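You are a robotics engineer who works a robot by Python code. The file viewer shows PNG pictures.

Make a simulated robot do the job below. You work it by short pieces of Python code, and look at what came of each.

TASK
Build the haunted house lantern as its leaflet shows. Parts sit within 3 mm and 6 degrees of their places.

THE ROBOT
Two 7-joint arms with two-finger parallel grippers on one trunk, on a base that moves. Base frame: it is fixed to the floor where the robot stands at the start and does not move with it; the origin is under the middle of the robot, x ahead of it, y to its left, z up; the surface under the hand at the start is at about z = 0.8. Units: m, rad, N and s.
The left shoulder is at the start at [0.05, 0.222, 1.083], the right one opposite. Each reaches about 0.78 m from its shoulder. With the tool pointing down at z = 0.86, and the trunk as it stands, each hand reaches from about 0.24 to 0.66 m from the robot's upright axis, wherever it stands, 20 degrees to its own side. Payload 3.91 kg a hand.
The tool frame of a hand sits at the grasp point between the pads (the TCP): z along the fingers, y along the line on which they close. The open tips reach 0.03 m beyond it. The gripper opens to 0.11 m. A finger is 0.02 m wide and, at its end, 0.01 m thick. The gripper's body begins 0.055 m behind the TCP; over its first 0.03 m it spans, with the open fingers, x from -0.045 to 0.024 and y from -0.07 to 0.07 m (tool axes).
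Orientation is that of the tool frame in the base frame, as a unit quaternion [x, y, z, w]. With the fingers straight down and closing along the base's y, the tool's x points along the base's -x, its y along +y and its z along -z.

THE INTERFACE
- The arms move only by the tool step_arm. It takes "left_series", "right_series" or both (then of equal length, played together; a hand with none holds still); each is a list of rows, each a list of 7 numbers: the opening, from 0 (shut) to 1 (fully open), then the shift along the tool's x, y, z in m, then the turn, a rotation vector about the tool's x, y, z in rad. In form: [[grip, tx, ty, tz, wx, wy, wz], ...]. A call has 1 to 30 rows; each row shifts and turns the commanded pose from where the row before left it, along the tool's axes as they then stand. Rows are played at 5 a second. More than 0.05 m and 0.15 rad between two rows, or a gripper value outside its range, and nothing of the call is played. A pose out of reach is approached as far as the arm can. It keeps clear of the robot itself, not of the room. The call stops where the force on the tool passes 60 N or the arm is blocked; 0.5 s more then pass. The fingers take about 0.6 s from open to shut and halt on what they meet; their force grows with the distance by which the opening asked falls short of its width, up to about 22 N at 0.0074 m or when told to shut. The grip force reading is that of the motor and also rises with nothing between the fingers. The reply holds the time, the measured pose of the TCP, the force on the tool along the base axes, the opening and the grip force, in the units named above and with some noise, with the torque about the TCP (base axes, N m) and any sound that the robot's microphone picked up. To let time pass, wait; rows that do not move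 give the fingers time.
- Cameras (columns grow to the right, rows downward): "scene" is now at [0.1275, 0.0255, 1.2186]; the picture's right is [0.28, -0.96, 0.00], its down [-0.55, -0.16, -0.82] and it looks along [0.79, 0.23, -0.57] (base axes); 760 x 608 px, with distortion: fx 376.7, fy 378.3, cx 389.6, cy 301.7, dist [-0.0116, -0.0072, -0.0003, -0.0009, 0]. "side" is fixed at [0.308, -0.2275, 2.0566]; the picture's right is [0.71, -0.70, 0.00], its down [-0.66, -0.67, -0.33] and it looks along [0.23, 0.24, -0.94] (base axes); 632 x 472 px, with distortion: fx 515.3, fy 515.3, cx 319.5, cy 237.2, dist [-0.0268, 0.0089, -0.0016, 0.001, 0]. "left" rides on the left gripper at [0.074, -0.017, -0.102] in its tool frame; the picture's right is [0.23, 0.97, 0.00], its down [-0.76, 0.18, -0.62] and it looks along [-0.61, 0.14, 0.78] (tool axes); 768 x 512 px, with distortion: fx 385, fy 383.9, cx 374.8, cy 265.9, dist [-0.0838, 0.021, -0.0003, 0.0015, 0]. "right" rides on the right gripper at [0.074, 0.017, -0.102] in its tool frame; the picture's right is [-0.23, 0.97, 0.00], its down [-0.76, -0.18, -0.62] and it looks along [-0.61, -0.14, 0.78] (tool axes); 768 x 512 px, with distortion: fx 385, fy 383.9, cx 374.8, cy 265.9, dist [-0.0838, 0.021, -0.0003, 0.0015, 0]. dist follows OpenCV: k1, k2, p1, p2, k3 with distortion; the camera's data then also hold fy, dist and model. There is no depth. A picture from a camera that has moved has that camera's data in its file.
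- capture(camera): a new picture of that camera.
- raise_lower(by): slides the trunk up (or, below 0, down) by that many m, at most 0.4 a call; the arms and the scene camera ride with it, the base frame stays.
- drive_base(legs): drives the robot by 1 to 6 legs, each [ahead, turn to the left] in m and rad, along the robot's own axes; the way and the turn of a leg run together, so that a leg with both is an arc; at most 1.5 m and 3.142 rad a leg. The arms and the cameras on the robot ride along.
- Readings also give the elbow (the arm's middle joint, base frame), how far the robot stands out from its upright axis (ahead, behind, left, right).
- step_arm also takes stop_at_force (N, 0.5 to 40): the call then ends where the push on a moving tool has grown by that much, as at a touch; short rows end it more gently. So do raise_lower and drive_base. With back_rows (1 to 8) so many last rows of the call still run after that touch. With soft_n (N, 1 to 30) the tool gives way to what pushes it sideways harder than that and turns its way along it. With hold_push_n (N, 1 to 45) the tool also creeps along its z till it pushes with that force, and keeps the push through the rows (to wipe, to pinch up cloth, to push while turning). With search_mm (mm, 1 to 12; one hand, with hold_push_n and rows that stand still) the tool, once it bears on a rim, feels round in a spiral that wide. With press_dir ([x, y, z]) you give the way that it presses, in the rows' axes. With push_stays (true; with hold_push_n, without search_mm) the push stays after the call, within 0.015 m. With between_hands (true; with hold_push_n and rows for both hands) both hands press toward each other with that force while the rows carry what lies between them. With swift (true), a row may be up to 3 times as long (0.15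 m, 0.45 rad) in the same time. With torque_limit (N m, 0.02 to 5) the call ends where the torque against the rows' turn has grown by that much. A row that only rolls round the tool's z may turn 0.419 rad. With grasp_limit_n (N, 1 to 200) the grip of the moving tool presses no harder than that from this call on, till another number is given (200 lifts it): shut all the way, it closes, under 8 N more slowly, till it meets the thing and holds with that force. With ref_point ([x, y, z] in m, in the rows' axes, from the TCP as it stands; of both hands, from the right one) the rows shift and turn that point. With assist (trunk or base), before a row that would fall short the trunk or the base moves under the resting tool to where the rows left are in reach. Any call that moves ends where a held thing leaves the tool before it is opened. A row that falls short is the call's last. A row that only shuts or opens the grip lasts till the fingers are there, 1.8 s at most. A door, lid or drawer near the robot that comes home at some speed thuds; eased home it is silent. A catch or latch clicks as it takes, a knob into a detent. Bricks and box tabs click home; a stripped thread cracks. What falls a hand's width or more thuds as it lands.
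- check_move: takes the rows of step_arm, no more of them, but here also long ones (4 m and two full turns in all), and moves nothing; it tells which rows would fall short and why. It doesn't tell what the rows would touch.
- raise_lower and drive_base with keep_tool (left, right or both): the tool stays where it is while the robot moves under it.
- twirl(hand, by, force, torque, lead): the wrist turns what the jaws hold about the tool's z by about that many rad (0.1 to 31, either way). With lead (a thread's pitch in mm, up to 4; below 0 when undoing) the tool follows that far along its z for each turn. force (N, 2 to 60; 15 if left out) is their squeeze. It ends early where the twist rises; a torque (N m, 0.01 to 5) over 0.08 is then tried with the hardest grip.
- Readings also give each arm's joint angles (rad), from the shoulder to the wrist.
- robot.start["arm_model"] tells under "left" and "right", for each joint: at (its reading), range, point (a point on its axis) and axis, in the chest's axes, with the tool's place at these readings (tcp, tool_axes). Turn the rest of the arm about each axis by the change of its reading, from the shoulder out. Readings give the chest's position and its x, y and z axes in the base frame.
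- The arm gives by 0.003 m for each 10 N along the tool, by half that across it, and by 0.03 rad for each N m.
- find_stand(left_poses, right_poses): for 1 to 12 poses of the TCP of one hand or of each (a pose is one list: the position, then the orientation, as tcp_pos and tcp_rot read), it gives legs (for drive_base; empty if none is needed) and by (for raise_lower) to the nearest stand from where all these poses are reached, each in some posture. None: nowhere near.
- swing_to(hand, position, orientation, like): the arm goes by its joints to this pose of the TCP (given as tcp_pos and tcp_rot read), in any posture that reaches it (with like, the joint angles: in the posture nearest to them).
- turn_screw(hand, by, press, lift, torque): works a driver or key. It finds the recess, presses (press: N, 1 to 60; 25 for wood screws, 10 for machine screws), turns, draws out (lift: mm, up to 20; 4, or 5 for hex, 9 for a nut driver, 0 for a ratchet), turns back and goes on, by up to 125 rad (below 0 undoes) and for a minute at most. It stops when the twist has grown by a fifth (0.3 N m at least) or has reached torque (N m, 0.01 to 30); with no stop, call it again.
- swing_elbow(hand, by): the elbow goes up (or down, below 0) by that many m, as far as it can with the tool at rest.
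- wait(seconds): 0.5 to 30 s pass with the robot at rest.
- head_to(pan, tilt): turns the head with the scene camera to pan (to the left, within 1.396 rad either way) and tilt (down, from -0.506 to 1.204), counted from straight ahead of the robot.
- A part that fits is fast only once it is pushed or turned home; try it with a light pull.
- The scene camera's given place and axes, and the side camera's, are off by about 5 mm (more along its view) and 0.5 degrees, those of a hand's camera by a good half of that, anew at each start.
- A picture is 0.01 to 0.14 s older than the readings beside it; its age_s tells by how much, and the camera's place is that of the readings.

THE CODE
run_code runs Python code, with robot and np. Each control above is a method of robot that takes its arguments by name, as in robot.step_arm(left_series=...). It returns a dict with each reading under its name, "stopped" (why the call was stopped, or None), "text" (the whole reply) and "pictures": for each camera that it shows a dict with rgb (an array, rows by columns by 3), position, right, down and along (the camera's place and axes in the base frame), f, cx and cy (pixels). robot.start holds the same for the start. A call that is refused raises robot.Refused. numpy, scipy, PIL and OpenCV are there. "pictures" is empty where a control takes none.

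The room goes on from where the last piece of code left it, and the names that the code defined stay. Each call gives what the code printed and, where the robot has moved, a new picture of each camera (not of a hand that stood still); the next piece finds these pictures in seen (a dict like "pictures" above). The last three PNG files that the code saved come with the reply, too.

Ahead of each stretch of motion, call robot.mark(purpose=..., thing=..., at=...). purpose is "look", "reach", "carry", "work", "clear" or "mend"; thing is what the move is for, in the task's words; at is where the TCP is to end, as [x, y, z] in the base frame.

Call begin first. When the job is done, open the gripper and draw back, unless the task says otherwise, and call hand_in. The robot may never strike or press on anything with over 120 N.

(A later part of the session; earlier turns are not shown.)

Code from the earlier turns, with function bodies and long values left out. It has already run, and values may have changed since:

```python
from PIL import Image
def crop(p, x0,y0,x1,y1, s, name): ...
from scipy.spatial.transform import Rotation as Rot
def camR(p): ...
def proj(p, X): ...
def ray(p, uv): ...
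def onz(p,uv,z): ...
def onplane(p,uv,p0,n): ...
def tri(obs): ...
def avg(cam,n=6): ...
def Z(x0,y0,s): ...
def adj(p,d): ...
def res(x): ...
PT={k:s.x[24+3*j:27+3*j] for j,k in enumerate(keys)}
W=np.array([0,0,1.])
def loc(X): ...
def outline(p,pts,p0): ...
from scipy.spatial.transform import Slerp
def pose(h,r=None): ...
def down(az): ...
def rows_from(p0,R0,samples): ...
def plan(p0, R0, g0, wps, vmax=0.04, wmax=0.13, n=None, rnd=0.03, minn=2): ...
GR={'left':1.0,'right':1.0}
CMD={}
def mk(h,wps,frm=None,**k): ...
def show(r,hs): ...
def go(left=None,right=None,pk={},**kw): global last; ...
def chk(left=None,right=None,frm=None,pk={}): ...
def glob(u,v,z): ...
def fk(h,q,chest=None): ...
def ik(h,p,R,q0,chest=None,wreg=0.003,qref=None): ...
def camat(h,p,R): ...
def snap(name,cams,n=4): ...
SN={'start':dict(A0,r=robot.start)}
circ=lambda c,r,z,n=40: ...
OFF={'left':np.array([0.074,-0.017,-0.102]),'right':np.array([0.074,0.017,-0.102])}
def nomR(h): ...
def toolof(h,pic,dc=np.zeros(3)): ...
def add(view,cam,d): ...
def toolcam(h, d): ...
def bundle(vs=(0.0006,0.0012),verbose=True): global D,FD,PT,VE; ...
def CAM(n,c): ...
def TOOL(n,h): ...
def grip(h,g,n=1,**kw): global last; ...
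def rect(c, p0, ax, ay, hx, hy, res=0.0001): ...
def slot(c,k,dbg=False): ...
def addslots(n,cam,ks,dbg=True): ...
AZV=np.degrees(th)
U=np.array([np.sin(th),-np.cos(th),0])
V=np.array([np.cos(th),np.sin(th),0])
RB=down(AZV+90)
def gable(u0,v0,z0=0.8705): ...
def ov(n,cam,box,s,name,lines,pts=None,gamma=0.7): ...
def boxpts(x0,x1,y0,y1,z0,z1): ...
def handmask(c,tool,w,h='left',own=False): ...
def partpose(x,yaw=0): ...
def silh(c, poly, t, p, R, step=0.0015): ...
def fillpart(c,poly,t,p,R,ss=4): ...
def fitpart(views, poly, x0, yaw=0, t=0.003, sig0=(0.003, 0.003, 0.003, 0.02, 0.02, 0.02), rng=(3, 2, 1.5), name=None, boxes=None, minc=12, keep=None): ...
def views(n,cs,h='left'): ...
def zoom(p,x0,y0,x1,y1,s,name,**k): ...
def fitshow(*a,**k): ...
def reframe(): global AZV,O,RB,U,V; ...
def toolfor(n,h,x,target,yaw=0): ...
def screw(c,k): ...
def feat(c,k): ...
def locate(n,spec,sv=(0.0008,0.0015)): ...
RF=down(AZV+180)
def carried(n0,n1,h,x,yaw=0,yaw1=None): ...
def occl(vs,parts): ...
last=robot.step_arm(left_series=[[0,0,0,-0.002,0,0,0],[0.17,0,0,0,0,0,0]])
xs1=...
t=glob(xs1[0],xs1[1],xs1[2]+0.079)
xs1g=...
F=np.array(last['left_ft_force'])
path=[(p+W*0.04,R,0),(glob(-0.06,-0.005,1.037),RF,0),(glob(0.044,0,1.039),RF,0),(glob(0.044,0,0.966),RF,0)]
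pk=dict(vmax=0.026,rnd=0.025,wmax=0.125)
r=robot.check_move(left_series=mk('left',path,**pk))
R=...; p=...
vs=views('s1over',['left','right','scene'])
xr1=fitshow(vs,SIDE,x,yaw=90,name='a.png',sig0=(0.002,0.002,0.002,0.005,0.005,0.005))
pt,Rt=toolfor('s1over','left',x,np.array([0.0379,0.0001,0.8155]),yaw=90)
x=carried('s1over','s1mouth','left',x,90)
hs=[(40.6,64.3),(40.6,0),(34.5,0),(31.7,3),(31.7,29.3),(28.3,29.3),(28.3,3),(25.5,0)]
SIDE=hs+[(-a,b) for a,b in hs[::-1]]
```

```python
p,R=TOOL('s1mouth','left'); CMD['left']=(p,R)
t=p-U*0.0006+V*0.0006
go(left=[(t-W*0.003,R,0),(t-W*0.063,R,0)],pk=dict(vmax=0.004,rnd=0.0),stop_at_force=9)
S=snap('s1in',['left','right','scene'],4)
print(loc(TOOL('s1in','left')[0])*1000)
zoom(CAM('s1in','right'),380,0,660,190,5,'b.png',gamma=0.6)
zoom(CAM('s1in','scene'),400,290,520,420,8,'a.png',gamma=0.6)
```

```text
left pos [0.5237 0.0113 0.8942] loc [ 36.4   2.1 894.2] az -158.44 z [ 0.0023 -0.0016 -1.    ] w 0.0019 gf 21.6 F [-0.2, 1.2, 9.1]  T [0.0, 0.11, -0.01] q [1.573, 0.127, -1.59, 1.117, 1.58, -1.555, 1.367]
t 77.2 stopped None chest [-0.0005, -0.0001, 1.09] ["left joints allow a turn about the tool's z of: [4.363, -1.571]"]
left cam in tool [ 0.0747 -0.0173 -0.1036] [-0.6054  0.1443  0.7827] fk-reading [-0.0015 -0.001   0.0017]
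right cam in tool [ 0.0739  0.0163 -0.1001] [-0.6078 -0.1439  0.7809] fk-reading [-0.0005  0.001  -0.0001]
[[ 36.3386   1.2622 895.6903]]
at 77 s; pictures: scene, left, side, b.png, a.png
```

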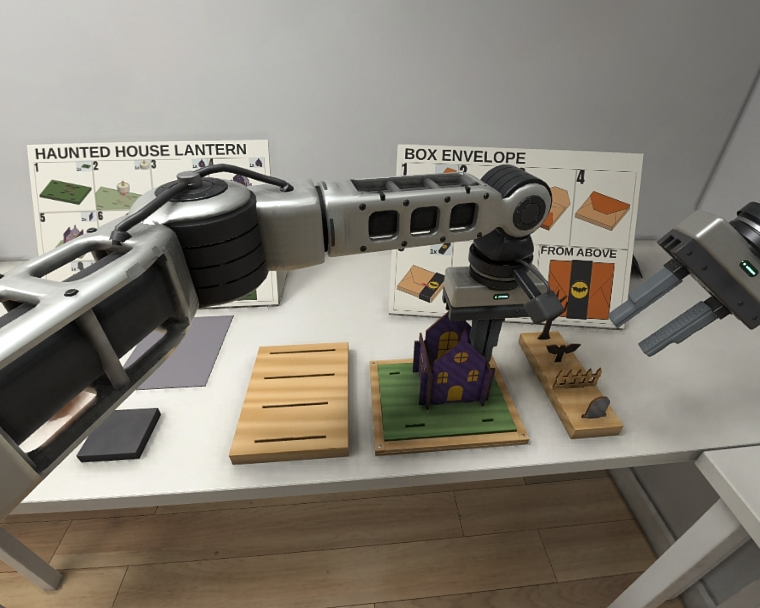

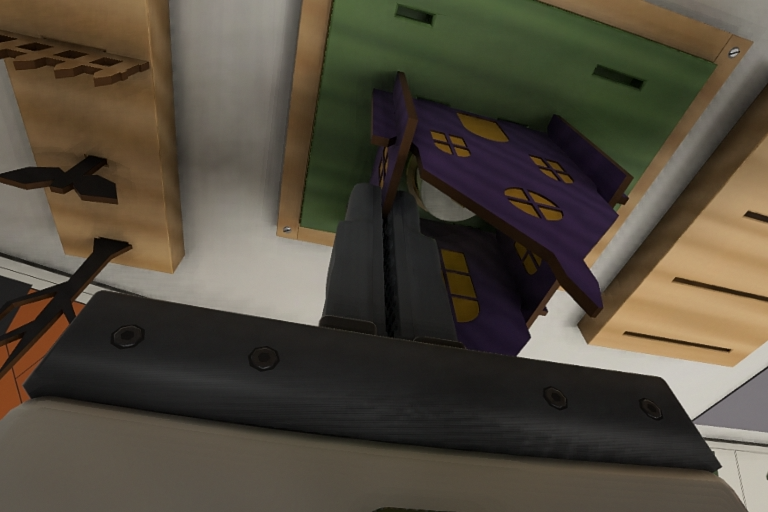

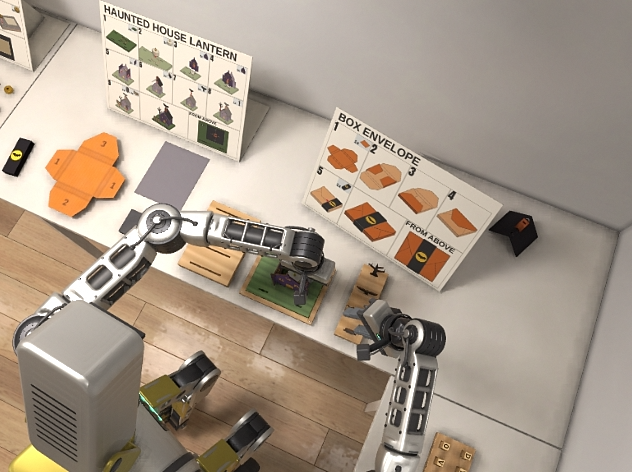

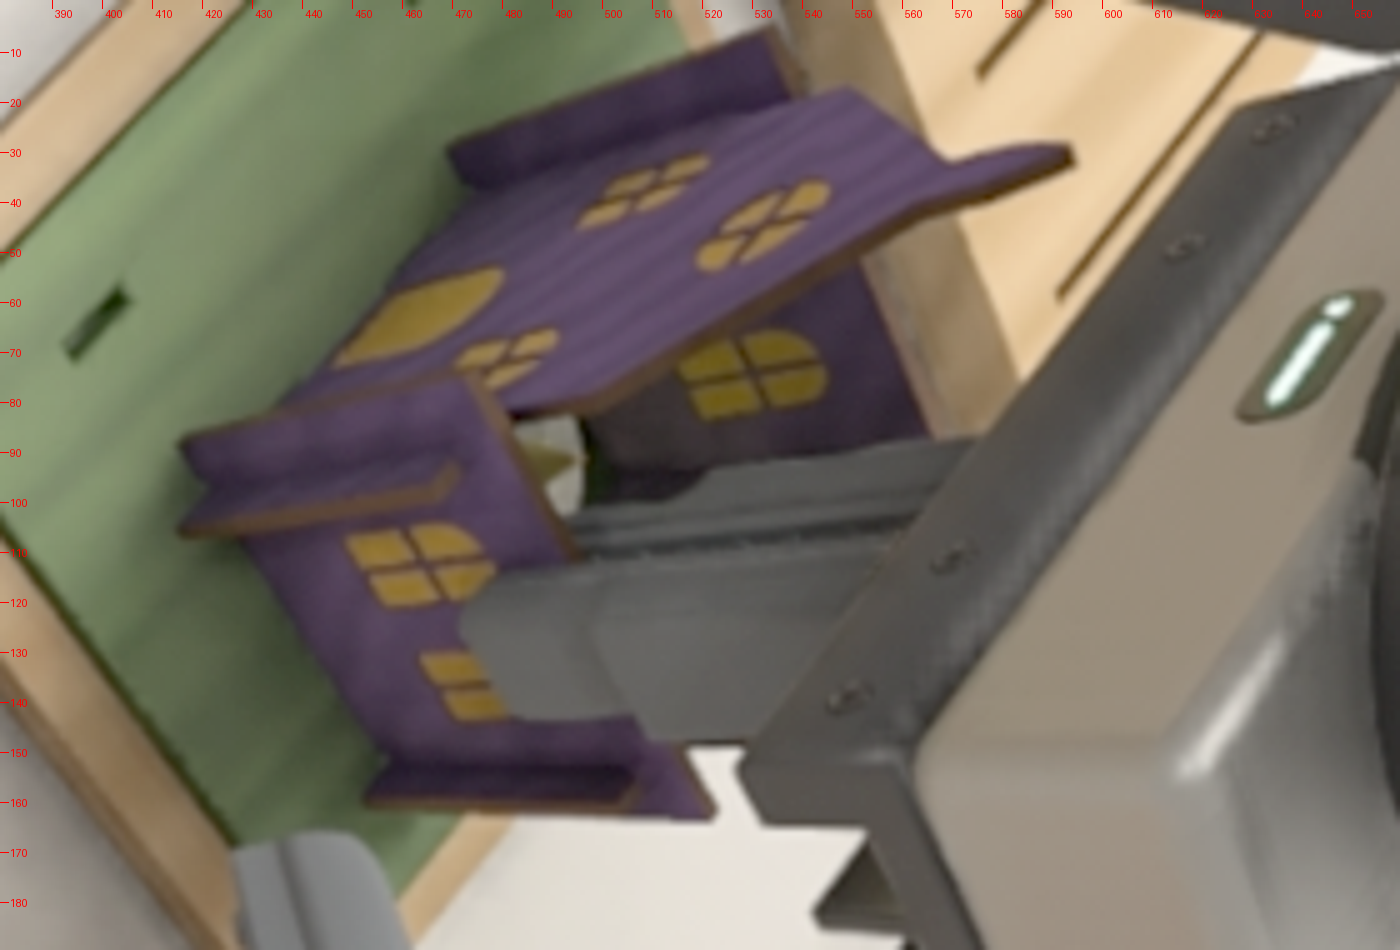

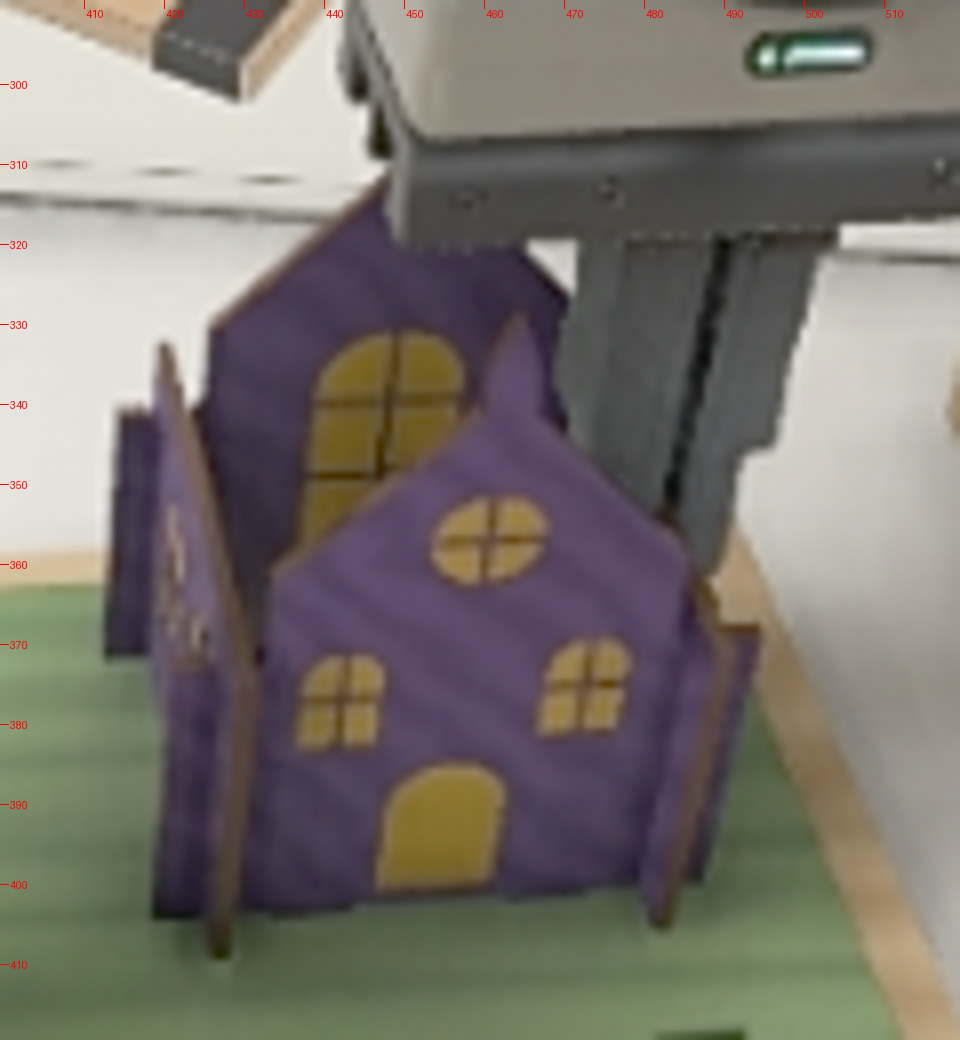

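```python
zoom(CAM('s1in','side'),0,270,460,472,3.4,'a.png',step=20,gamma=0.8)
zoom(CAM('overs1','left'),0,0,300,420,3,'b.png',step=20,gamma=0.7)
zoom(CAM('s1in','side'),400,150,632,472,4,'c.png',step=20,gamma=0.7)
for az,tilt in [(-4.5,0),(-4.5,20),(-4.5,35),(175.5,0)]:
    R=Rot.from_euler('z',-4.5,degrees=True)*Rot.from_euler('y',-tilt,degrees=True)*down(az+4.5)
    r=robot.find_stand(right_poses=[[0.99,-0.268,0.885]+R.as_quat().tolist(),[0.99,-0.268,0.95]+R.as_quat().tolist()])
    print(az,tilt,R.as_matrix()[:,2],r['text'])
print(last['stands out'],last['trunk travel left (down, up)'])
```

```text
Traceback (most recent call last):
  File "code49", line 2, in <module>
    zoom(CAM('s1in','side'),0,270,460,472,3.4,'a.png',step=20,gamma=0.8)
         ~~~^^^^^^^^^^^^^^^
  File "code15", line 45, in CAM
    p=adj(SN[n][c],D[c]); return adj(p,VE[(n,c)]) if (n,c) in VE else p
          ~~~~~^^^
KeyError: 'side'
at 77 s; pictures: none, as the robot has not moved
```

```python
SN['s1in']['side']=avg('side',6)
zoom(CAM('s1in','side'),0,270,460,472,3.4,'a.png',step=20,gamma=0.8)
zoom(CAM('overs1','left'),0,0,300,420,3,'b.png',step=20,gamma=0.7)
zoom(CAM('s1in','side'),400,150,632,472,4,'c.png',step=20,gamma=0.7)
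for az,tilt in [(-4.5,0),(-4.5,20),(-4.5,35),(175.5,0)]:
    R=Rot.from_euler('z',-4.5,degrees=True)*Rot.from_euler('y',-tilt,degrees=True)*down(az+4.5)
    r=robot.find_stand(right_poses=[[0.99,-0.268,0.885]+R.as_quat().tolist(),[0.99,-0.268,0.95]+R.as_quat().tolist()])
    print(az,tilt,R.as_matrix()[:,2],r['text'])
print(last['stands out'],last['trunk travel left (down, up)'])
```

```text
-4.5 0 [ 0. -0. -1.] legs: None
by: None
-4.5 20 [ 0.341  -0.0268 -0.9397] legs: [[0.0, -0.321], [0.2372, 0.0], [0.0, 0.845]]
by: 0.0
-4.5 35 [ 0.5718 -0.045  -0.8192] legs: [[0.0, -0.321], [0.2372, 0.0], [0.0, 0.845]]
by: 0.0
175.5 0 [ 0.  0. -1.] legs: None
by: None
[0.594, 0.293, 0.302, 0.466] [-0.325, 0.157]
at 77 s; pictures: scene, side, a.png, b.png, c.png
```

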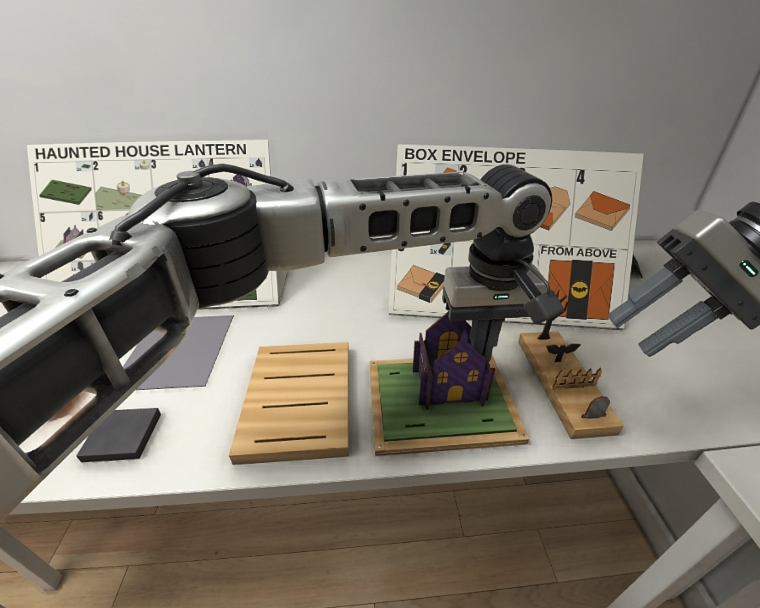

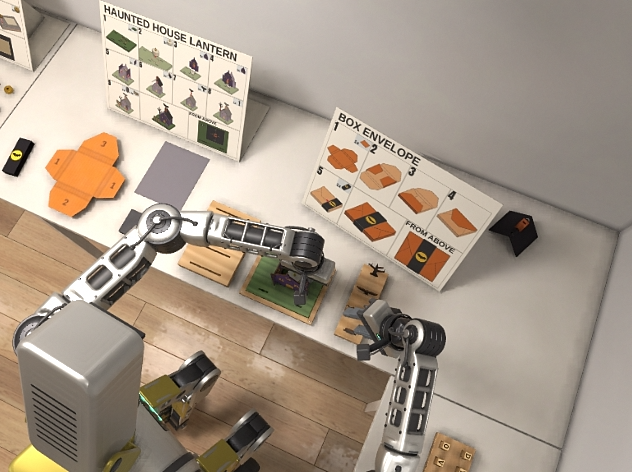

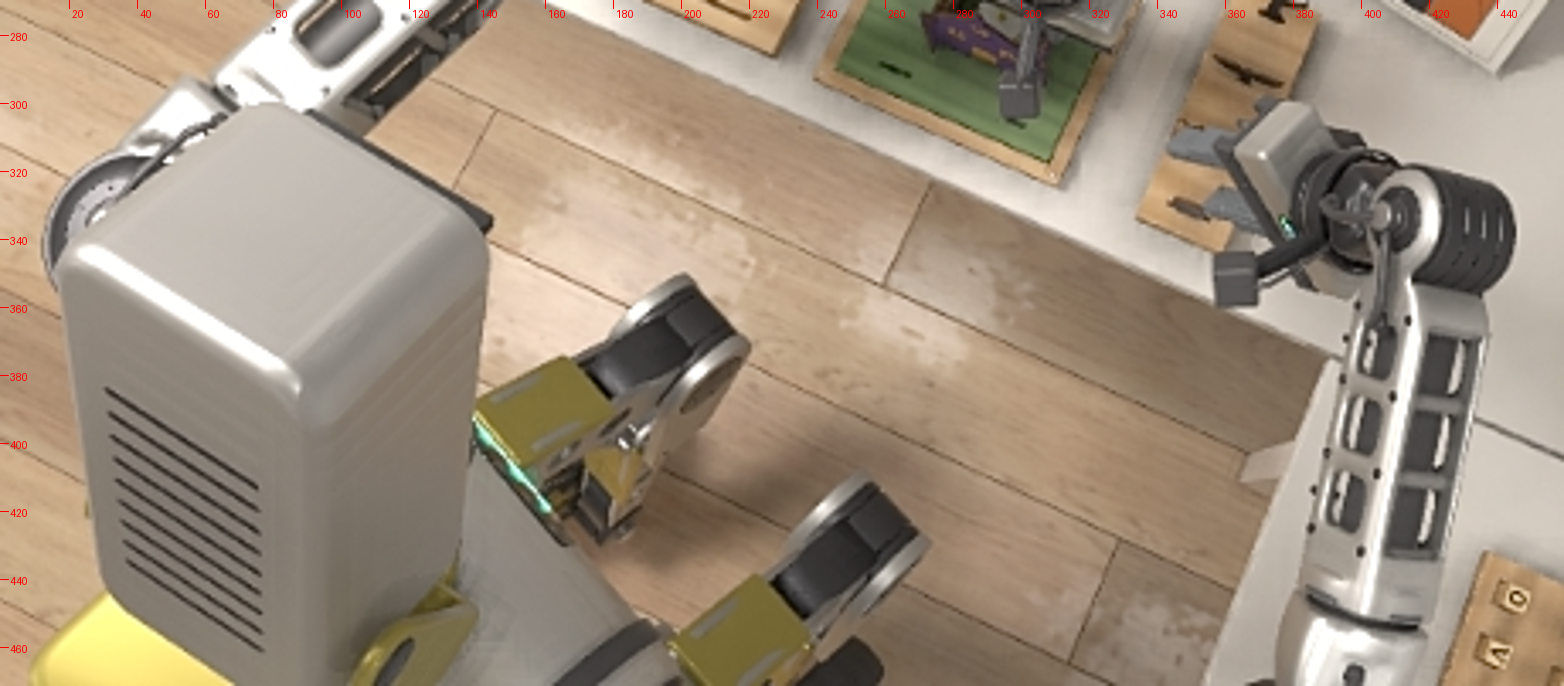

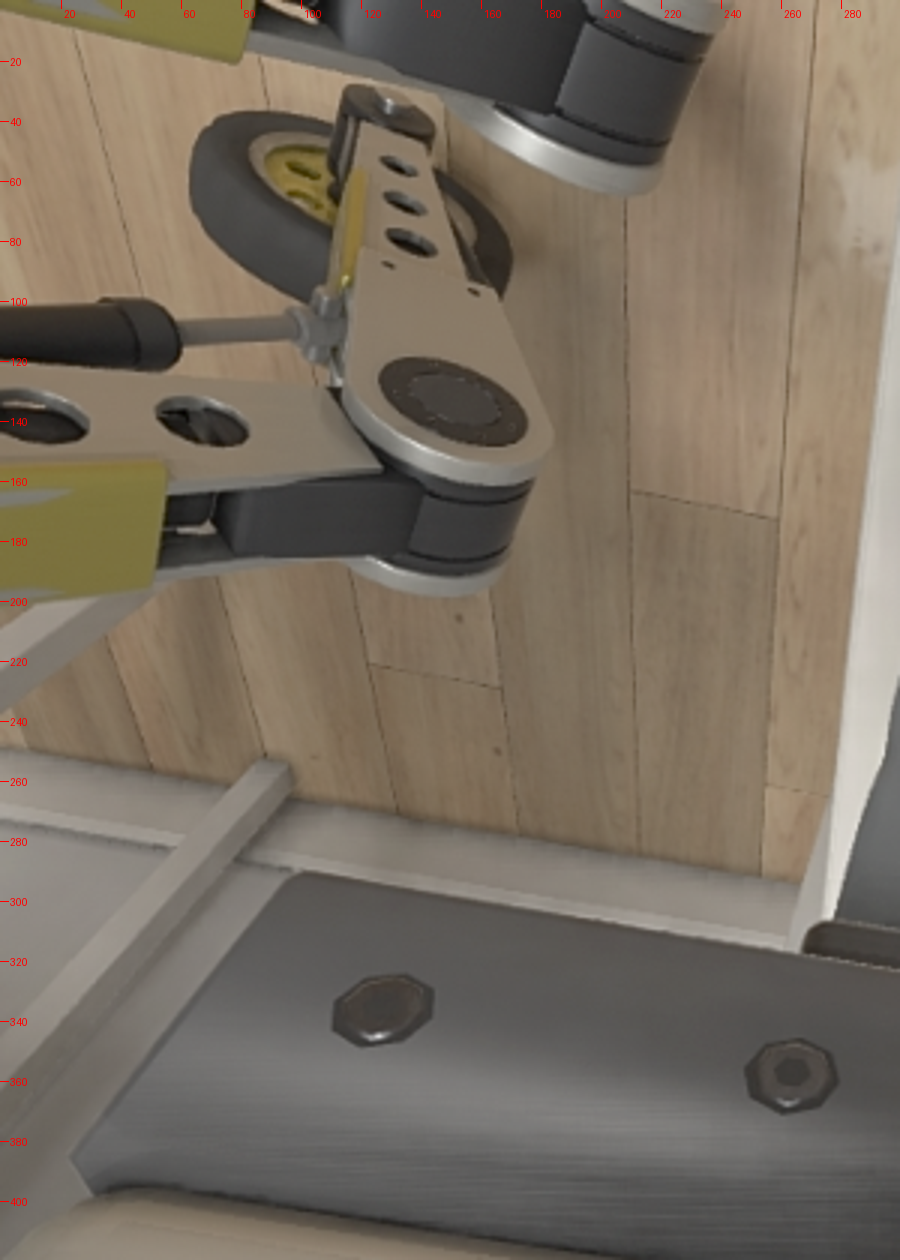

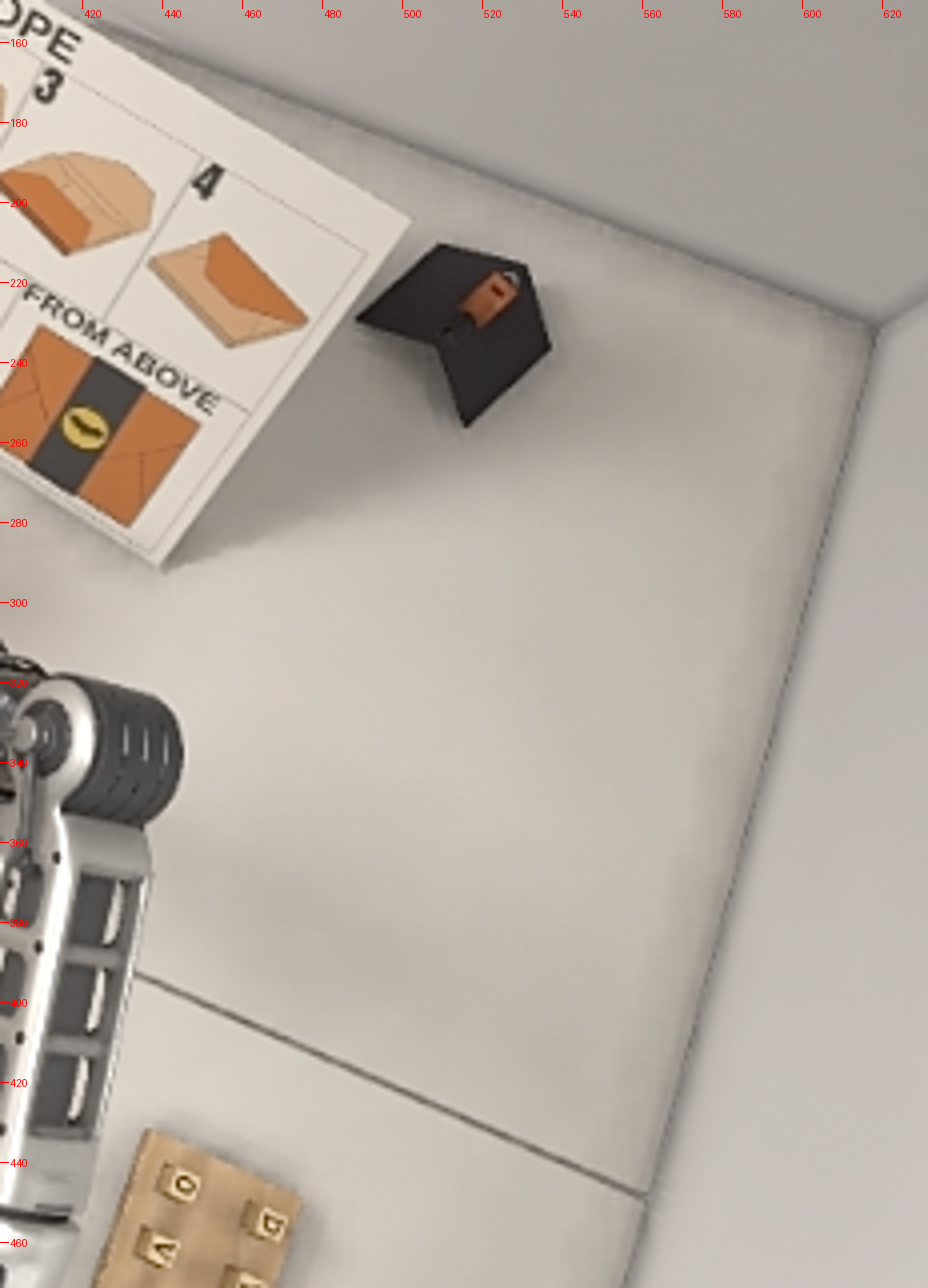

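```python
cs=CAM('s1in','side'); z=Z(0,270,3.4)
print('led',onplane(cs,[z(478,425),z(548,512),z(565,545),z(622,620)],[0,0,0],[0,1,0]))
for zz in [0.6,0.65,0.7,0.75]: print(zz,onz(cs,[z(478,425),z(548,512)],zz).ravel())
print('knee',tri([(cs,z(925,540)),(CAM('overs1','left'),Z(0,0,3)(480,590))]))
print('side table',onz(cs,[z(1327,360),z(1205,680)],0.80),'main edge',onz(cs,[z(560,0),z(1327,360)],0.8))
print('leg',[onz(cs,[z(1245,465)],zz) for zz in (0,)], onz(CAM('start','right'),[(272,70)],0), onz(CAM('atlight','right'),[(100,190)],0))
zc=Z(400,150,4)
sc_=CAM('overs1','scene')
zoom(sc_,600,130,680,340,5,'a.png',step=10,gamma=0.8)
print('corner',tri([(cs,zc(412,220)),(sc_,(644,153.5))]),onz(cs,[zc(162,571)],0.8))
E=onz(cs,[zc(355,319),zc(440,243),zc(552,348),zc(465,427)],0.802); print(E,E.mean(0))
for zz in [0.845,0.85,0.855]: print(zz,onz(cs,[zc(436,345),zc(527,264)],zz).ravel())
for zz in [0.87,0.88,0.89]: print(zz,onz(cs,[zc(497,290)],zz).ravel())
def roofR(tilt,yaw=-4.5): return Rot.from_euler('z',yaw,degrees=True)*Rot.from_euler('y',-tilt,degrees=True)*down(0)
for tilt in [4,7,10,13,16,25]:
    R=roofR(tilt); pp=np.array([0.99,-0.268,0.865])-R.apply([0,0,0.022])
    r=robot.find_stand(right_poses=[pp.tolist()+R.as_quat().tolist(),(pp+W*0.04).tolist()+R.as_quat().tolist()])
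    print(tilt,r['text'].replace('\n',' '))
```

```text
led [[ 0.1307  0.      1.1804]
 [ 0.0729  0.      0.9031]
 [ 0.0416  0.      0.7763]
 [-0.0687  0.      0.2681]]
0.6 [0.0135 0.1501 0.6    0.0112 0.0596 0.6   ]
0.65 [0.0236 0.1372 0.65   0.0214 0.0498 0.65  ]
0.7 [0.0337 0.1243 0.7    0.0315 0.0399 0.7   ]
0.75 [0.0438 0.1113 0.75   0.0417 0.0301 0.75  ]
knee (array([ 0.1981, -0.1588,  0.4596]), [array([ 0., -0.]), array([-0.1, -0.1])])
side table [[ 0.5012 -0.2856  0.8   ]
 [ 0.2919 -0.3678  0.8   ]] main edge [[ 0.2889  0.2942  0.8   ]
 [ 0.5012 -0.2856  0.8   ]]
leg [array([[ 0.4745, -0.3351,  0.    ]])] [[ 0.4802 -0.3445  0.    ]] [[ 0.4768 -0.3387  0.    ]]
corner (array([ 0.8863, -0.2063,  1.0637]), [array([0., 0.]), array([-0.1, -0. ])]) [[ 0.7396 -0.2382  0.8   ]]
[[ 0.9565 -0.218   0.802 ]
 [ 1.0387 -0.2243  0.802 ]
 [ 1.0322 -0.322   0.802 ]
 [ 0.9489 -0.3148  0.802 ]] [ 0.9941 -0.2698  0.802 ]
0.845 [ 0.9569 -0.2655  0.845   1.0419 -0.2728  0.845 ]
0.85 [ 0.9542 -0.2653  0.85    1.0389 -0.2727  0.85  ]
0.855 [ 0.9516 -0.2652  0.855   1.0358 -0.2725  0.855 ]
0.87 [ 0.9994 -0.2692  0.87  ]
0.88 [ 0.9936 -0.2689  0.88  ]
0.89 [ 0.9878 -0.2685  0.89  ]
4 legs: None by: None
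7 legs: None by: None
10 legs: None by: None
13 legs: None by: None
16 legs: [[0.0, -0.321], [0.2372, 0.0], [0.0, 0.845]] by: 0.0
25 legs: [[0.0, -0.321], [0.2372, 0.0], [0.0, 0.845]] by: 0.0
at 77 s; pictures: scene, side, a.png
```

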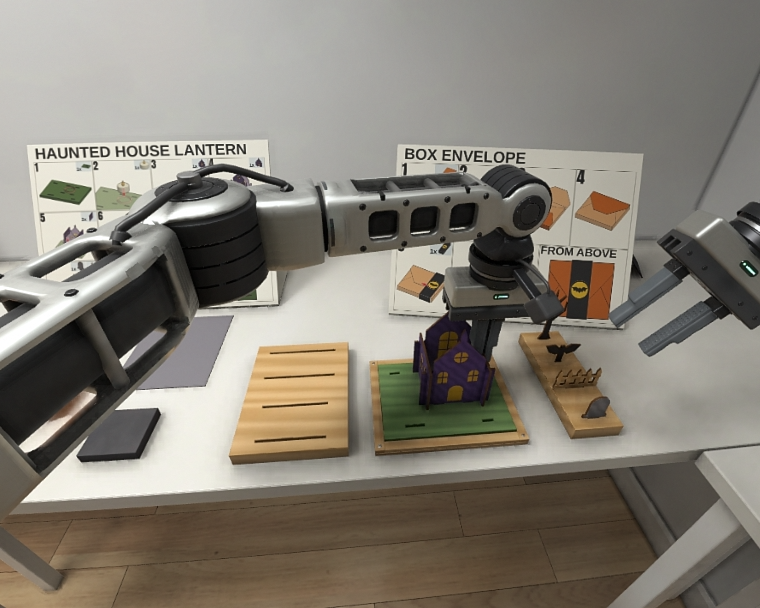

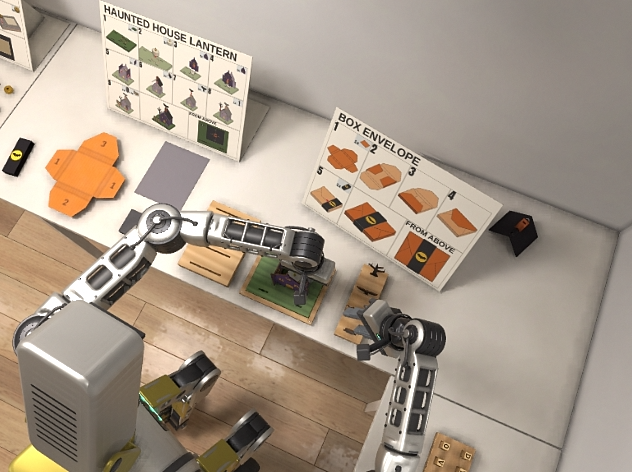

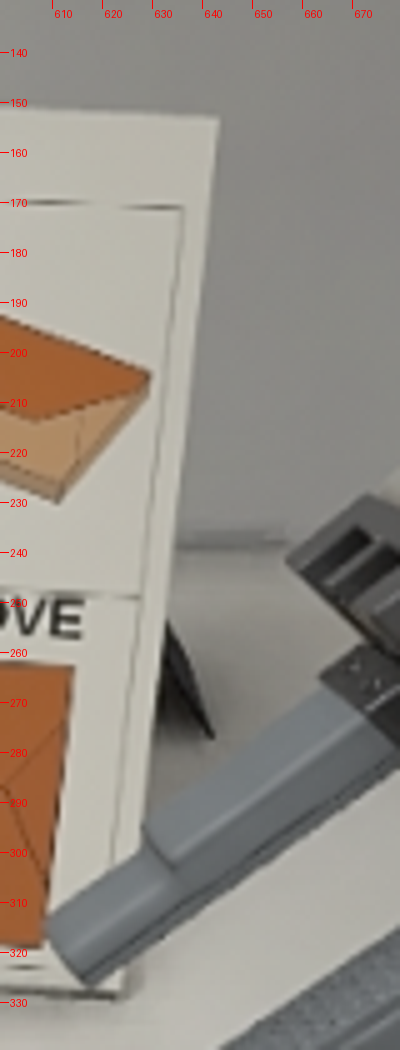

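```python
p,R=TOOL('s1in','left')
robot.mark(purpose='clear',thing='right side wall',at=(p+W*0.09).tolist())
last=robot.step_arm(left_series=[[0,0,0,-0.004,0,0,0],[0.17,0,0,0,0,0,0]]); GR['left']=0.17; show(last,['left'])
CMD['left']=(p,R)
robot.mark(purpose='look',thing='way to the roof',at=p.tolist())
last=robot.head_to(pan=-0.85,tilt=0.55); print(last['head pan, tilt'])
S=snap('lookright',['scene'],4)
Image.fromarray(S['scene']['rgb']).resize((1520,1216),Image.BICUBIC).save('a.png')
```

```text
left pos [0.5237 0.0108 0.894 ] loc [ 36.9   2.  894. ] az -158.55 z [-0.0011  0.0059 -1.    ] w 0.019 gf 0.0 F [0.3, 0.2, -0.2]  T [-0.03, -0.01, 0.0] q [1.574, 0.12, -1.592, 1.112, 1.578, -1.564, 1.367]
t 78.1 stopped None chest [-0.0, -0.0001, 1.0898] ["left joints allow a turn about the tool's z of: [4.363, -1.571]"]
[-0.848, 0.55]
at 80 s; pictures: scene, left, side, a.png
```

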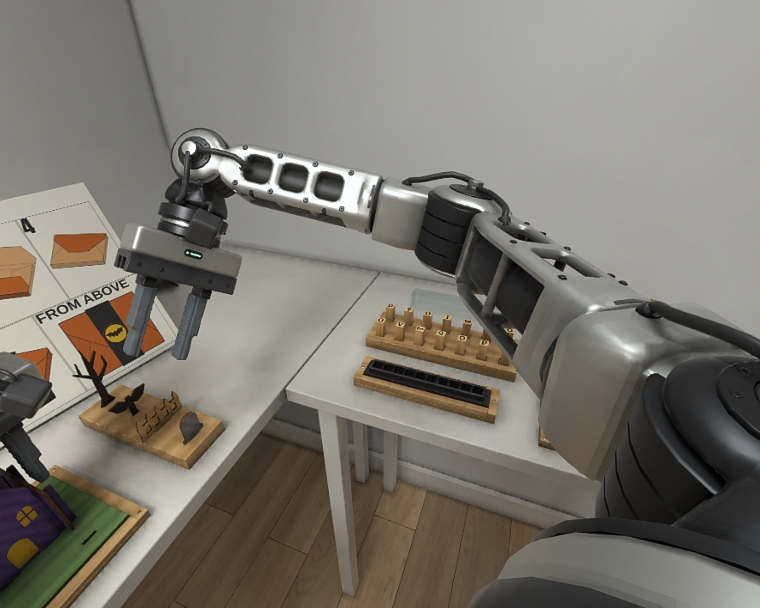

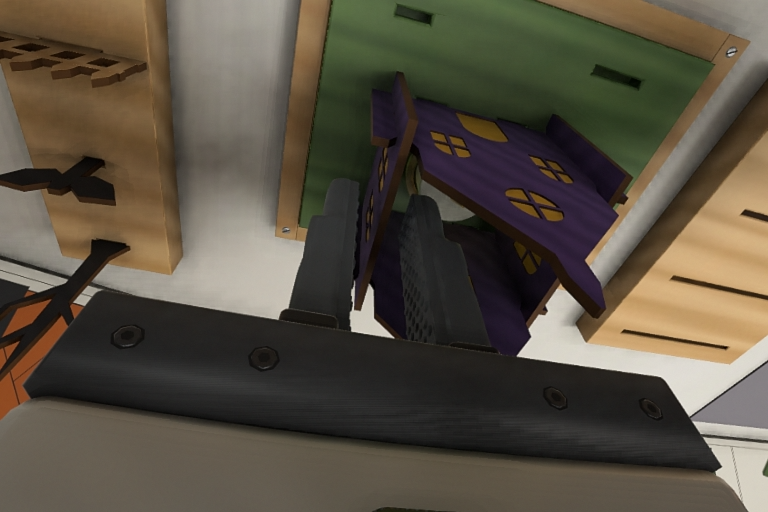

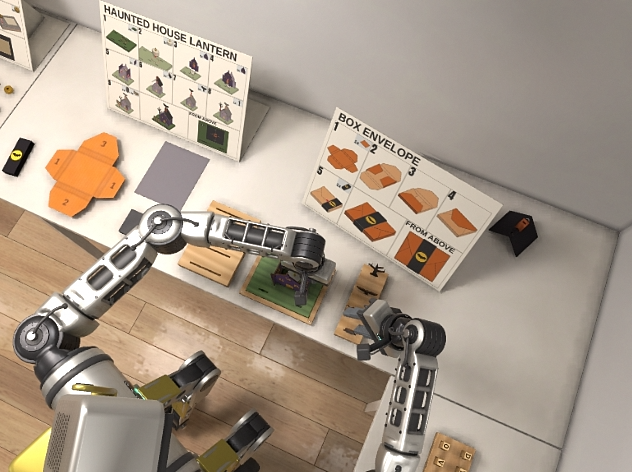

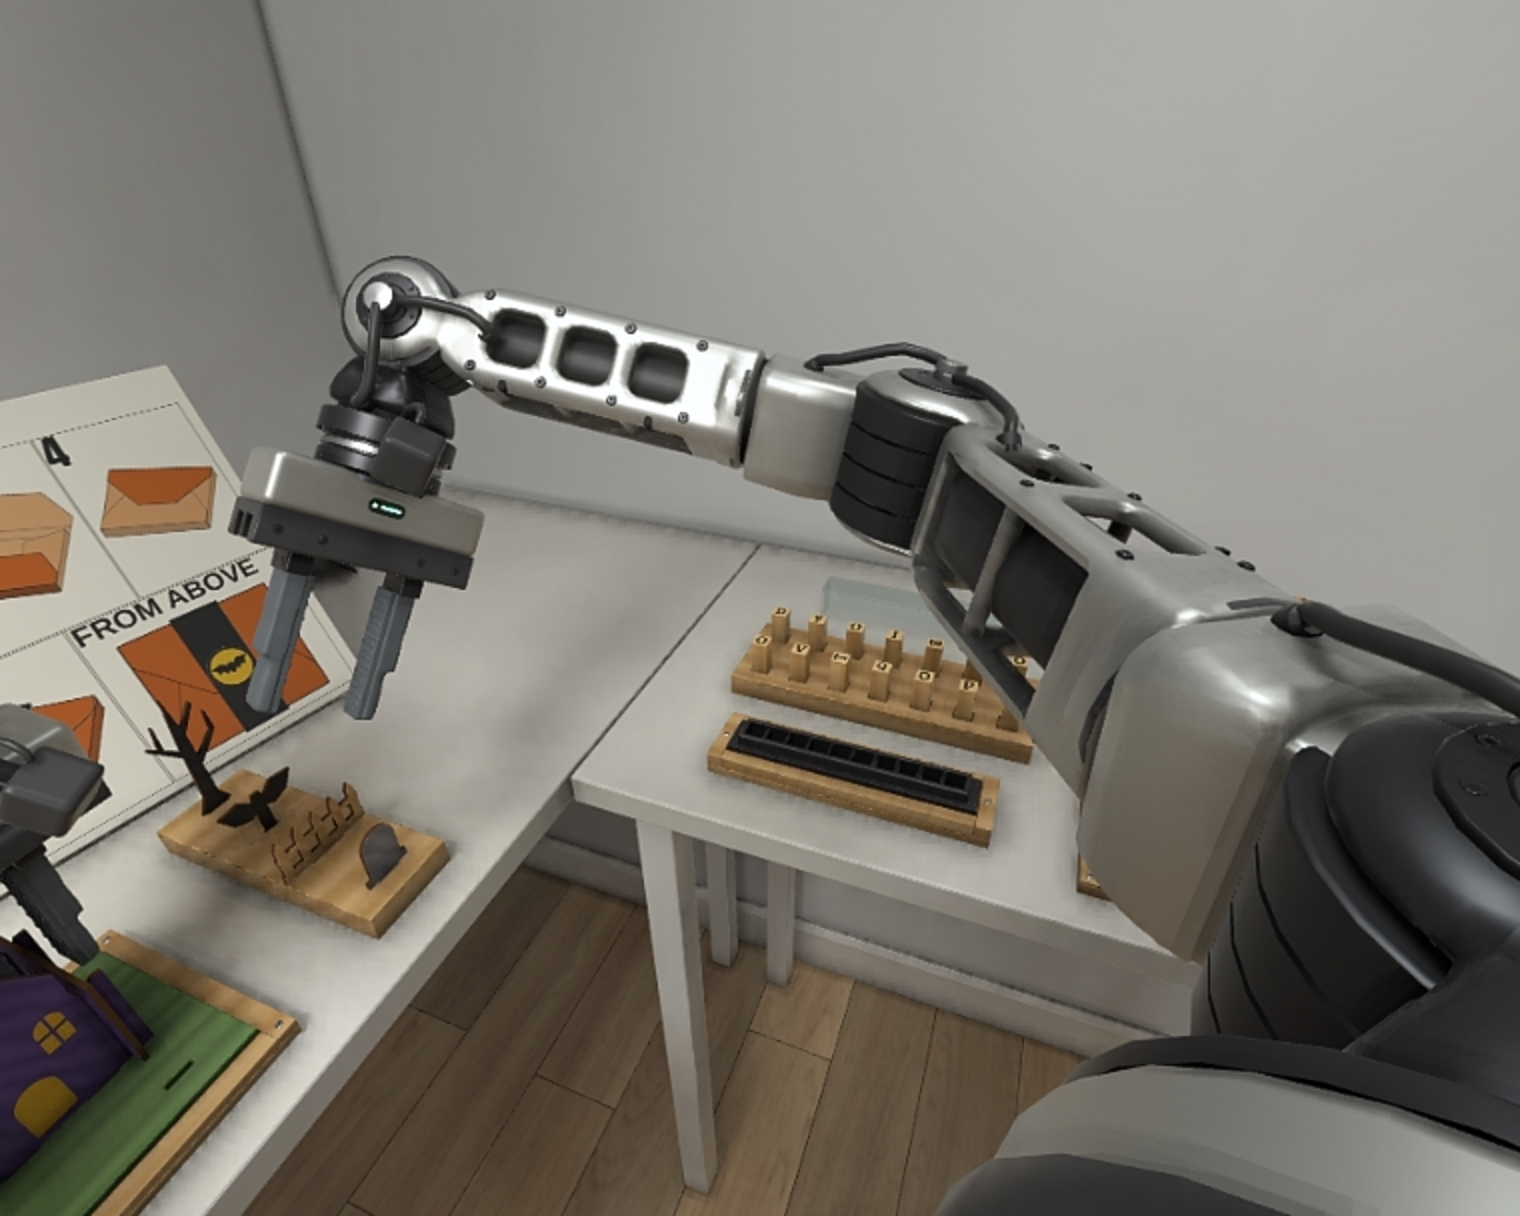

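```python
def drive_sim(s,legs,n=8):
    out=[np.array(s,float)]
    for a,t in legs:
        for i in range(n):
            x,y,h=out[-1]; da,dt=a/n,t/n; ch=da*(np.sinc(dt/2/np.pi)); out.append(np.array([x+ch*np.cos(h+dt/2),y+ch*np.sin(h+dt/2),h+dt]))
    return np.array(out)
def to_w(s,p): Rz=Rot.from_euler('z',s[2]); return Rz.apply(p)+np.array([s[0],s[1],0])
def to_r(s,p): return Rot.from_euler('z',-s[2]).apply(np.array(p)-np.array([s[0],s[1],0]))
def rebase(sa,sb,p,R): return to_w(sb,to_r(sa,p)),Rot.from_euler('z',sb[2]-sa[2])*R
s0=np.array([0,0,0.]); LEGS=[[0,-0.48],[0.17,0],[0.083,1.04]]
tr=drive_sim(s0,LEGS); sR=tr[-1]; sF=drive_sim(sR,[[-0.12,-0.17]])[-1]; print(sR,sF)
# left park, defined at the final stand
camL=glob(-0.335,-0.10,1.07); tgt=glob(0,0,0.89); dv=tgt-camL; azv=np.degrees(np.arctan2(dv[1],dv[0]))
RLf=Rot.from_euler('z',azv,degrees=True)*Rot.from_euler('y',-42,degrees=True)*down(180)
pLf=camL-RLf.apply(OFF['left']); print('left at F',loc(pLf),proj(camat('left',pLf,RLf),[glob(0,0,0.815),glob(0,0,0.94),glob(0,0,1.0),PT['tree'],PT['fence'],PT['tomb']]))
pL0,RL0=rebase(sF,s0,pLf,RLf); print('left now',pL0,loc(pL0),ik('left',pL0,RL0,np.array(last['left_joint angles']))[:3])
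RR=roofR(16); G1=np.array([0.70,-0.39,1.02]); pR0,RR0=rebase(sR,s0,G1,RR); q,e,er,pts=ik('right',pR0,RR0,np.array([1.3,1.2,-1.3,1.9,-1.4,1.5,0])); print('right now',pR0,q,e,er)
for s in tr[::2]:
    print(np.round(s,2),'knee',np.round(to_w(s,[0.22,-0.17,0])[:2],2),'L',np.round(to_w(s,pL0),2),np.round(loc(to_w(s,pL0))[0],2),'R',np.round(to_w(s,pR0),2),'Rel',np.round(to_w(s,pts[3]),2))
ch=(np.array([sR[0],sR[1],1.09]),sR[2])
for p in [G1,[0.96,-0.34,0.95],[0.985,-0.269,0.925],[0.986,-0.269,0.882]]:
    q,e,er,pts=ik('right',np.array(p),RR,q,ch); print(p,np.round(q,2),round(e,4),'elbow',pts[3],'wrist',pts[5])
ch=(np.array([sF[0],sF[1],1.09]),sF[2])
for p,R in [(glob(0.15,-0.05,1.04),roofR(16,AZV)),(glob(0,-0.01,1.02),roofR(16,AZV)),(glob(0,-0.01,0.96),roofR(16,AZV)),(glob(0.177,0.032,0.88),RB),(glob(0,0,1.02),RB),(glob(0.177,0.084,0.9),RB),(glob(-0.075,0.03,0.9),RB),(glob(-0.075,0.03,1.08),RB),(glob(0.177,-0.072,0.87),RB),(glob(0.038,-0.063,0.87),RB),(glob(-0.058,-0.063,0.87),RB)]:
    q,e,er,pts=ik('right',np.array(p),R,q,ch); print(np.round(loc(p)[0],3),np.round(q,2),round(e,4),'elbow',pts[3])
```

```text
[ 0.23   -0.0753  0.56  ] [ 0.1234 -0.1301  0.39  ]
left at F [[-0.2218 -0.0485  1.0437]] [[355.5623  74.7686]
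 [333.8918 187.8635]
 [322.6106 248.6856]
 [419.8783  44.0499]
 [314.9186   7.8399]
 [287.1613  69.7773]]
left now [0.378  0.2377 1.0437] [[-0.2275 -0.0513  1.0437]] (array([ 1.5756,  1.4129, -1.2357,  2.0502,  2.1623, -1.2721, -0.6363]), np.float64(0.00010672582557238408), 0.0003622630585576422)
right now [ 0.231  -0.5162  1.02  ] [ 1.4841  2.1038 -1.1002  2.1336 -1.4966  1.6639  0.682 ] 3.7217620369492816e-05 9.943529762890569e-05
[0. 0. 0.] knee [ 0.22 -0.17] L [0.38 0.24 1.04] [-0.23 -0.05  1.04] R [ 0.23 -0.52  1.02] Rel [-0.08 -0.49  1.11]
[ 0.    0.   -0.12] knee [ 0.2 -0.2] L [0.4  0.19 1.04] [-0.17 -0.04  1.04] R [ 0.17 -0.54  1.02] Rel [-0.14 -0.47  1.11]
[ 0.    0.   -0.24] knee [ 0.17 -0.22] L [0.42 0.14 1.04] [-0.12 -0.04  1.04] R [ 0.1  -0.56  1.02] Rel [-0.2  -0.45  1.11]
[ 0.    0.   -0.36] knee [ 0.15 -0.24] L [0.44 0.09 1.04] [-0.07 -0.05  1.04] R [ 0.03 -0.56  1.02] Rel [-0.25 -0.43  1.11]
[ 0.    0.   -0.48] knee [ 0.12 -0.25] L [0.45 0.04 1.04] [-0.02 -0.06  1.04] R [-0.03 -0.56  1.02] Rel [-0.3  -0.39  1.11]
[ 0.04 -0.02 -0.48] knee [ 0.15 -0.27] L [0.48 0.02 1.04] [ 0.02 -0.03  1.04] R [ 0.   -0.58  1.02] Rel [-0.26 -0.41  1.11]
[ 0.08 -0.04 -0.48] knee [ 0.19 -0.29] L [ 0.52 -0.    1.04] [ 0.05 -0.01  1.04] R [ 0.04 -0.6   1.02] Rel [-0.22 -0.43  1.11]
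[ 0.11 -0.06 -0.48] knee [ 0.23 -0.31] L [ 0.56 -0.02  1.04] [0.08 0.02 1.04] R [ 0.08 -0.62  1.02] Rel [-0.19 -0.45  1.11]
[ 0.15 -0.08 -0.48] knee [ 0.27 -0.33] L [ 0.6  -0.04  1.04] [0.11 0.05 1.04] R [ 0.12 -0.64  1.02] Rel [-0.15 -0.47  1.11]
[ 0.17 -0.09 -0.22] knee [ 0.35 -0.3 ] L [0.59 0.06 1.04] [0.01 0.08 1.04] R [ 0.28 -0.64  1.02] Rel [-0.02 -0.54  1.11]
[ 0.19 -0.09  0.04] knee [ 0.42 -0.25] L [0.56 0.17 1.04] [-0.09  0.09  1.04] R [ 0.44 -0.59  1.02] Rel [ 0.13 -0.58  1.11]
[ 0.21 -0.08  0.3 ] knee [ 0.47 -0.18] L [0.5  0.25 1.04] [-0.2   0.07  1.04] R [ 0.58 -0.51  1.02] Rel [ 0.27 -0.57  1.11]
[ 0.23 -0.08  0.56] knee [ 0.51 -0.1 ] L [0.42 0.33 1.04] [-0.29  0.02  1.04] R [ 0.7  -0.39  1.02] Rel [ 0.42 -0.53  1.11]
[ 0.7  -0.39  1.02] [ 1.48  2.1  -1.1   2.13 -1.5   1.66  0.68] 0.0 elbow [ 0.4173 -0.5333  1.1108] wrist [ 0.6478 -0.3859  1.2026]
[0.96, -0.34, 0.95] [ 1.48  1.25 -1.26  1.04 -1.82  1.49  0.41] 0.0001 elbow [ 0.6329 -0.4107  1.0855] wrist [ 0.9076 -0.3359  1.1326]
[0.985, -0.269, 0.925] [ 1.46  1.05 -1.29  0.91 -1.86  1.44  0.49] 0.0 elbow [ 0.6619 -0.3599  1.0776] wrist [ 0.9328 -0.2649  1.1076]
[0.986, -0.269, 0.882] [ 1.37  1.04 -1.3   0.9  -1.84  1.34  0.49] 0.0 elbow [ 0.6611 -0.3593  1.0624] wrist [ 0.9338 -0.2649  1.0646]
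[ 0.15 -0.05  1.04] [ 1.76  0.73 -1.28  2.16 -1.49  1.81  1.44] 0.0001 elbow [ 0.5358 -0.4008  1.1407]
[ 0.   -0.01  1.02] [ 1.76  0.22 -1.4   1.75 -1.63  1.74  1.53] 0.0 elbow [ 0.5383 -0.2479  1.1488]
[ 0.   -0.01  0.96] [ 1.66  0.23 -1.49  1.8  -1.74  1.65  1.58] 0.0 elbow [ 0.5436 -0.2503  1.1179]
[0.177 0.032 0.88 ] [ 1.51  0.71 -1.55  1.75 -1.62  1.56 -0.51] 0.0001 elbow [ 0.5426 -0.3911  1.075 ]
[0.   0.   1.02] [ 1.77  0.18 -1.42  1.49 -1.39  1.76 -0.21] 0.0 elbow [ 0.535  -0.2369  1.151 ]
[0.177 0.084 0.9  ] [ 1.57  0.6  -1.56  1.49 -1.57  1.57 -0.66] 0.0 elbow [ 0.5493 -0.36    1.0889]
[-0.075  0.03   0.9  ] [ 1.57 -0.08 -1.57  1.17 -1.58  1.57 -0.3 ] 0.0 elbow [ 0.5101 -0.1635  1.089 ]
[-0.075  0.03   1.08 ] [ 1.88 -0.17 -1.37  0.93 -1.4   1.87 -0.4 ] 0.0 elbow [ 0.4825 -0.1487  1.1829]
[ 0.177 -0.072  0.87 ] [ 1.5   0.86 -1.6   2.18 -1.66  1.53 -0.23] 0.0001 elbow [ 0.5279 -0.434   1.0737]
[ 0.038 -0.063  0.87 ] [ 1.49  0.36 -1.59  1.92 -1.66  1.55  0.  ] 0.0 elbow [ 0.5503 -0.2891  1.0675]
[-0.058 -0.063  0.87 ] [ 1.49  0.04 -1.59  1.63 -1.65  1.56  0.04] 0.0 elbow [ 0.5259 -0.1961  1.0658]
at 80 s; pictures: none, as the robot has not moved
```

```python
G1=np.array([0.72,-0.20,1.02]); pR0,RR0=rebase(sR,s0,G1,RR); print(pR0)
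CMD['right']=TOOL('s1in','right')
chain=[G1,[0.84,-0.325,0.98],[0.96,-0.335,0.95],[0.985,-0.269,0.925],[0.986,-0.269,0.882],[0.985,-0.28,0.91],[0.95,-0.34,0.95],[0.80,-0.33,1.0],[0.72,-0.25,1.04]]
S_=[rebase(sR,s0,np.array(g),RR)+(0.4,) for g in chain]
p0,R0=CMD['right']
mid=(0.5*(p0+pR0)+W*0.02,Slerp([0,1],Rot.concatenate([R0,RR0]))(0.5),0.4)
print('turn',np.degrees((R0.inv()*RR0).magnitude()),(RR0*R0.inv()).as_rotvec(),mid[1].as_matrix())
print(robot.check_move(right_series=rows_from(p0,R0,[mid]+S_))['text'])
q=np.array(last['right_joint angles'])
for pp,Q,_ in plan(p0,R0,0.4,[(pR0,RR0,0.4)],n=8):
    q,e,er,pts=ik('right',pp,Q,q); print(np.round(pp,2),np.round(Q.as_matrix()[:,0],2),np.round(Q.as_matrix()[:,2],2),np.round(q,2),round(e,3))
p,R=CMD['left']
lp=[(p+W*0.09,R,0.2),(pL0,RL0,0.3)]
chk(left=lp)
```

```text
[ 0.3489 -0.3659  1.02  ]
turn 153.33114679604768 [-0.3388 -0.733   2.5514] [[-0.3114 -0.9111 -0.27  ]
 [-0.95    0.3055  0.0647]
 [ 0.0235  0.2766 -0.9607]]
right hand would fall short: row 1, 2, 3, 4, 5, 6, 7, 8, 9, 10 (row 1: joint 6, 7 at its end (1 is at the shoulder); short by 0.066 m and 0.646 rad; another posture of the arm reaches the last pose; with assist the robot looks for a place from which the rows are in reach)
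[ 0.5  -0.17  0.98] [-0.97 -0.19  0.15] [-0.23  0.51 -0.83] [ 1.54  0.71 -1.34  1.26 -1.07  1.66 -2.66] 0.0
[ 0.47 -0.21  0.99] [-0.84 -0.54  0.07] [-0.31  0.36 -0.88] [ 1.55  0.74 -1.31  1.31 -1.14  1.85 -3.  ] 0.0
[ 0.45 -0.24  0.99] [-0.57 -0.82  0.03] [-0.31  0.19 -0.93] [ 1.4   0.79 -1.04  1.65 -1.29  2.01 -3.  ] 0.045
[ 0.42 -0.27  1.  ] [-0.22 -0.98  0.03] [-0.25  0.03 -0.97] [ 1.49  0.86 -1.12  1.99 -1.26  2.01 -3.  ] 0.101
[ 0.4  -0.3   1.01] [ 0.17 -0.98  0.08] [-0.12 -0.1  -0.99] [ 1.62  0.85 -1.23  2.32 -1.25  2.01 -3.  ] 0.157
[ 0.37 -0.33  1.01] [ 0.52 -0.84  0.16] [ 0.04 -0.17 -0.99] [ 1.79  0.69 -1.37  2.51 -1.22  2.01 -3.  ] 0.2
[ 0.36 -0.36  1.02] [ 0.71 -0.66  0.24] [ 0.17 -0.17 -0.97] [ 1.87  0.49 -1.44  2.51 -1.17  2.01 -3.  ] 0.231
[ 0.35 -0.37  1.02] [ 0.77 -0.57  0.28] [ 0.22 -0.16 -0.96] [ 1.89  0.39 -1.46  2.51 -1.14  2.01 -3.  ] 0.247
left 18 every row is in reach
at 80 s; pictures: scene, side
```

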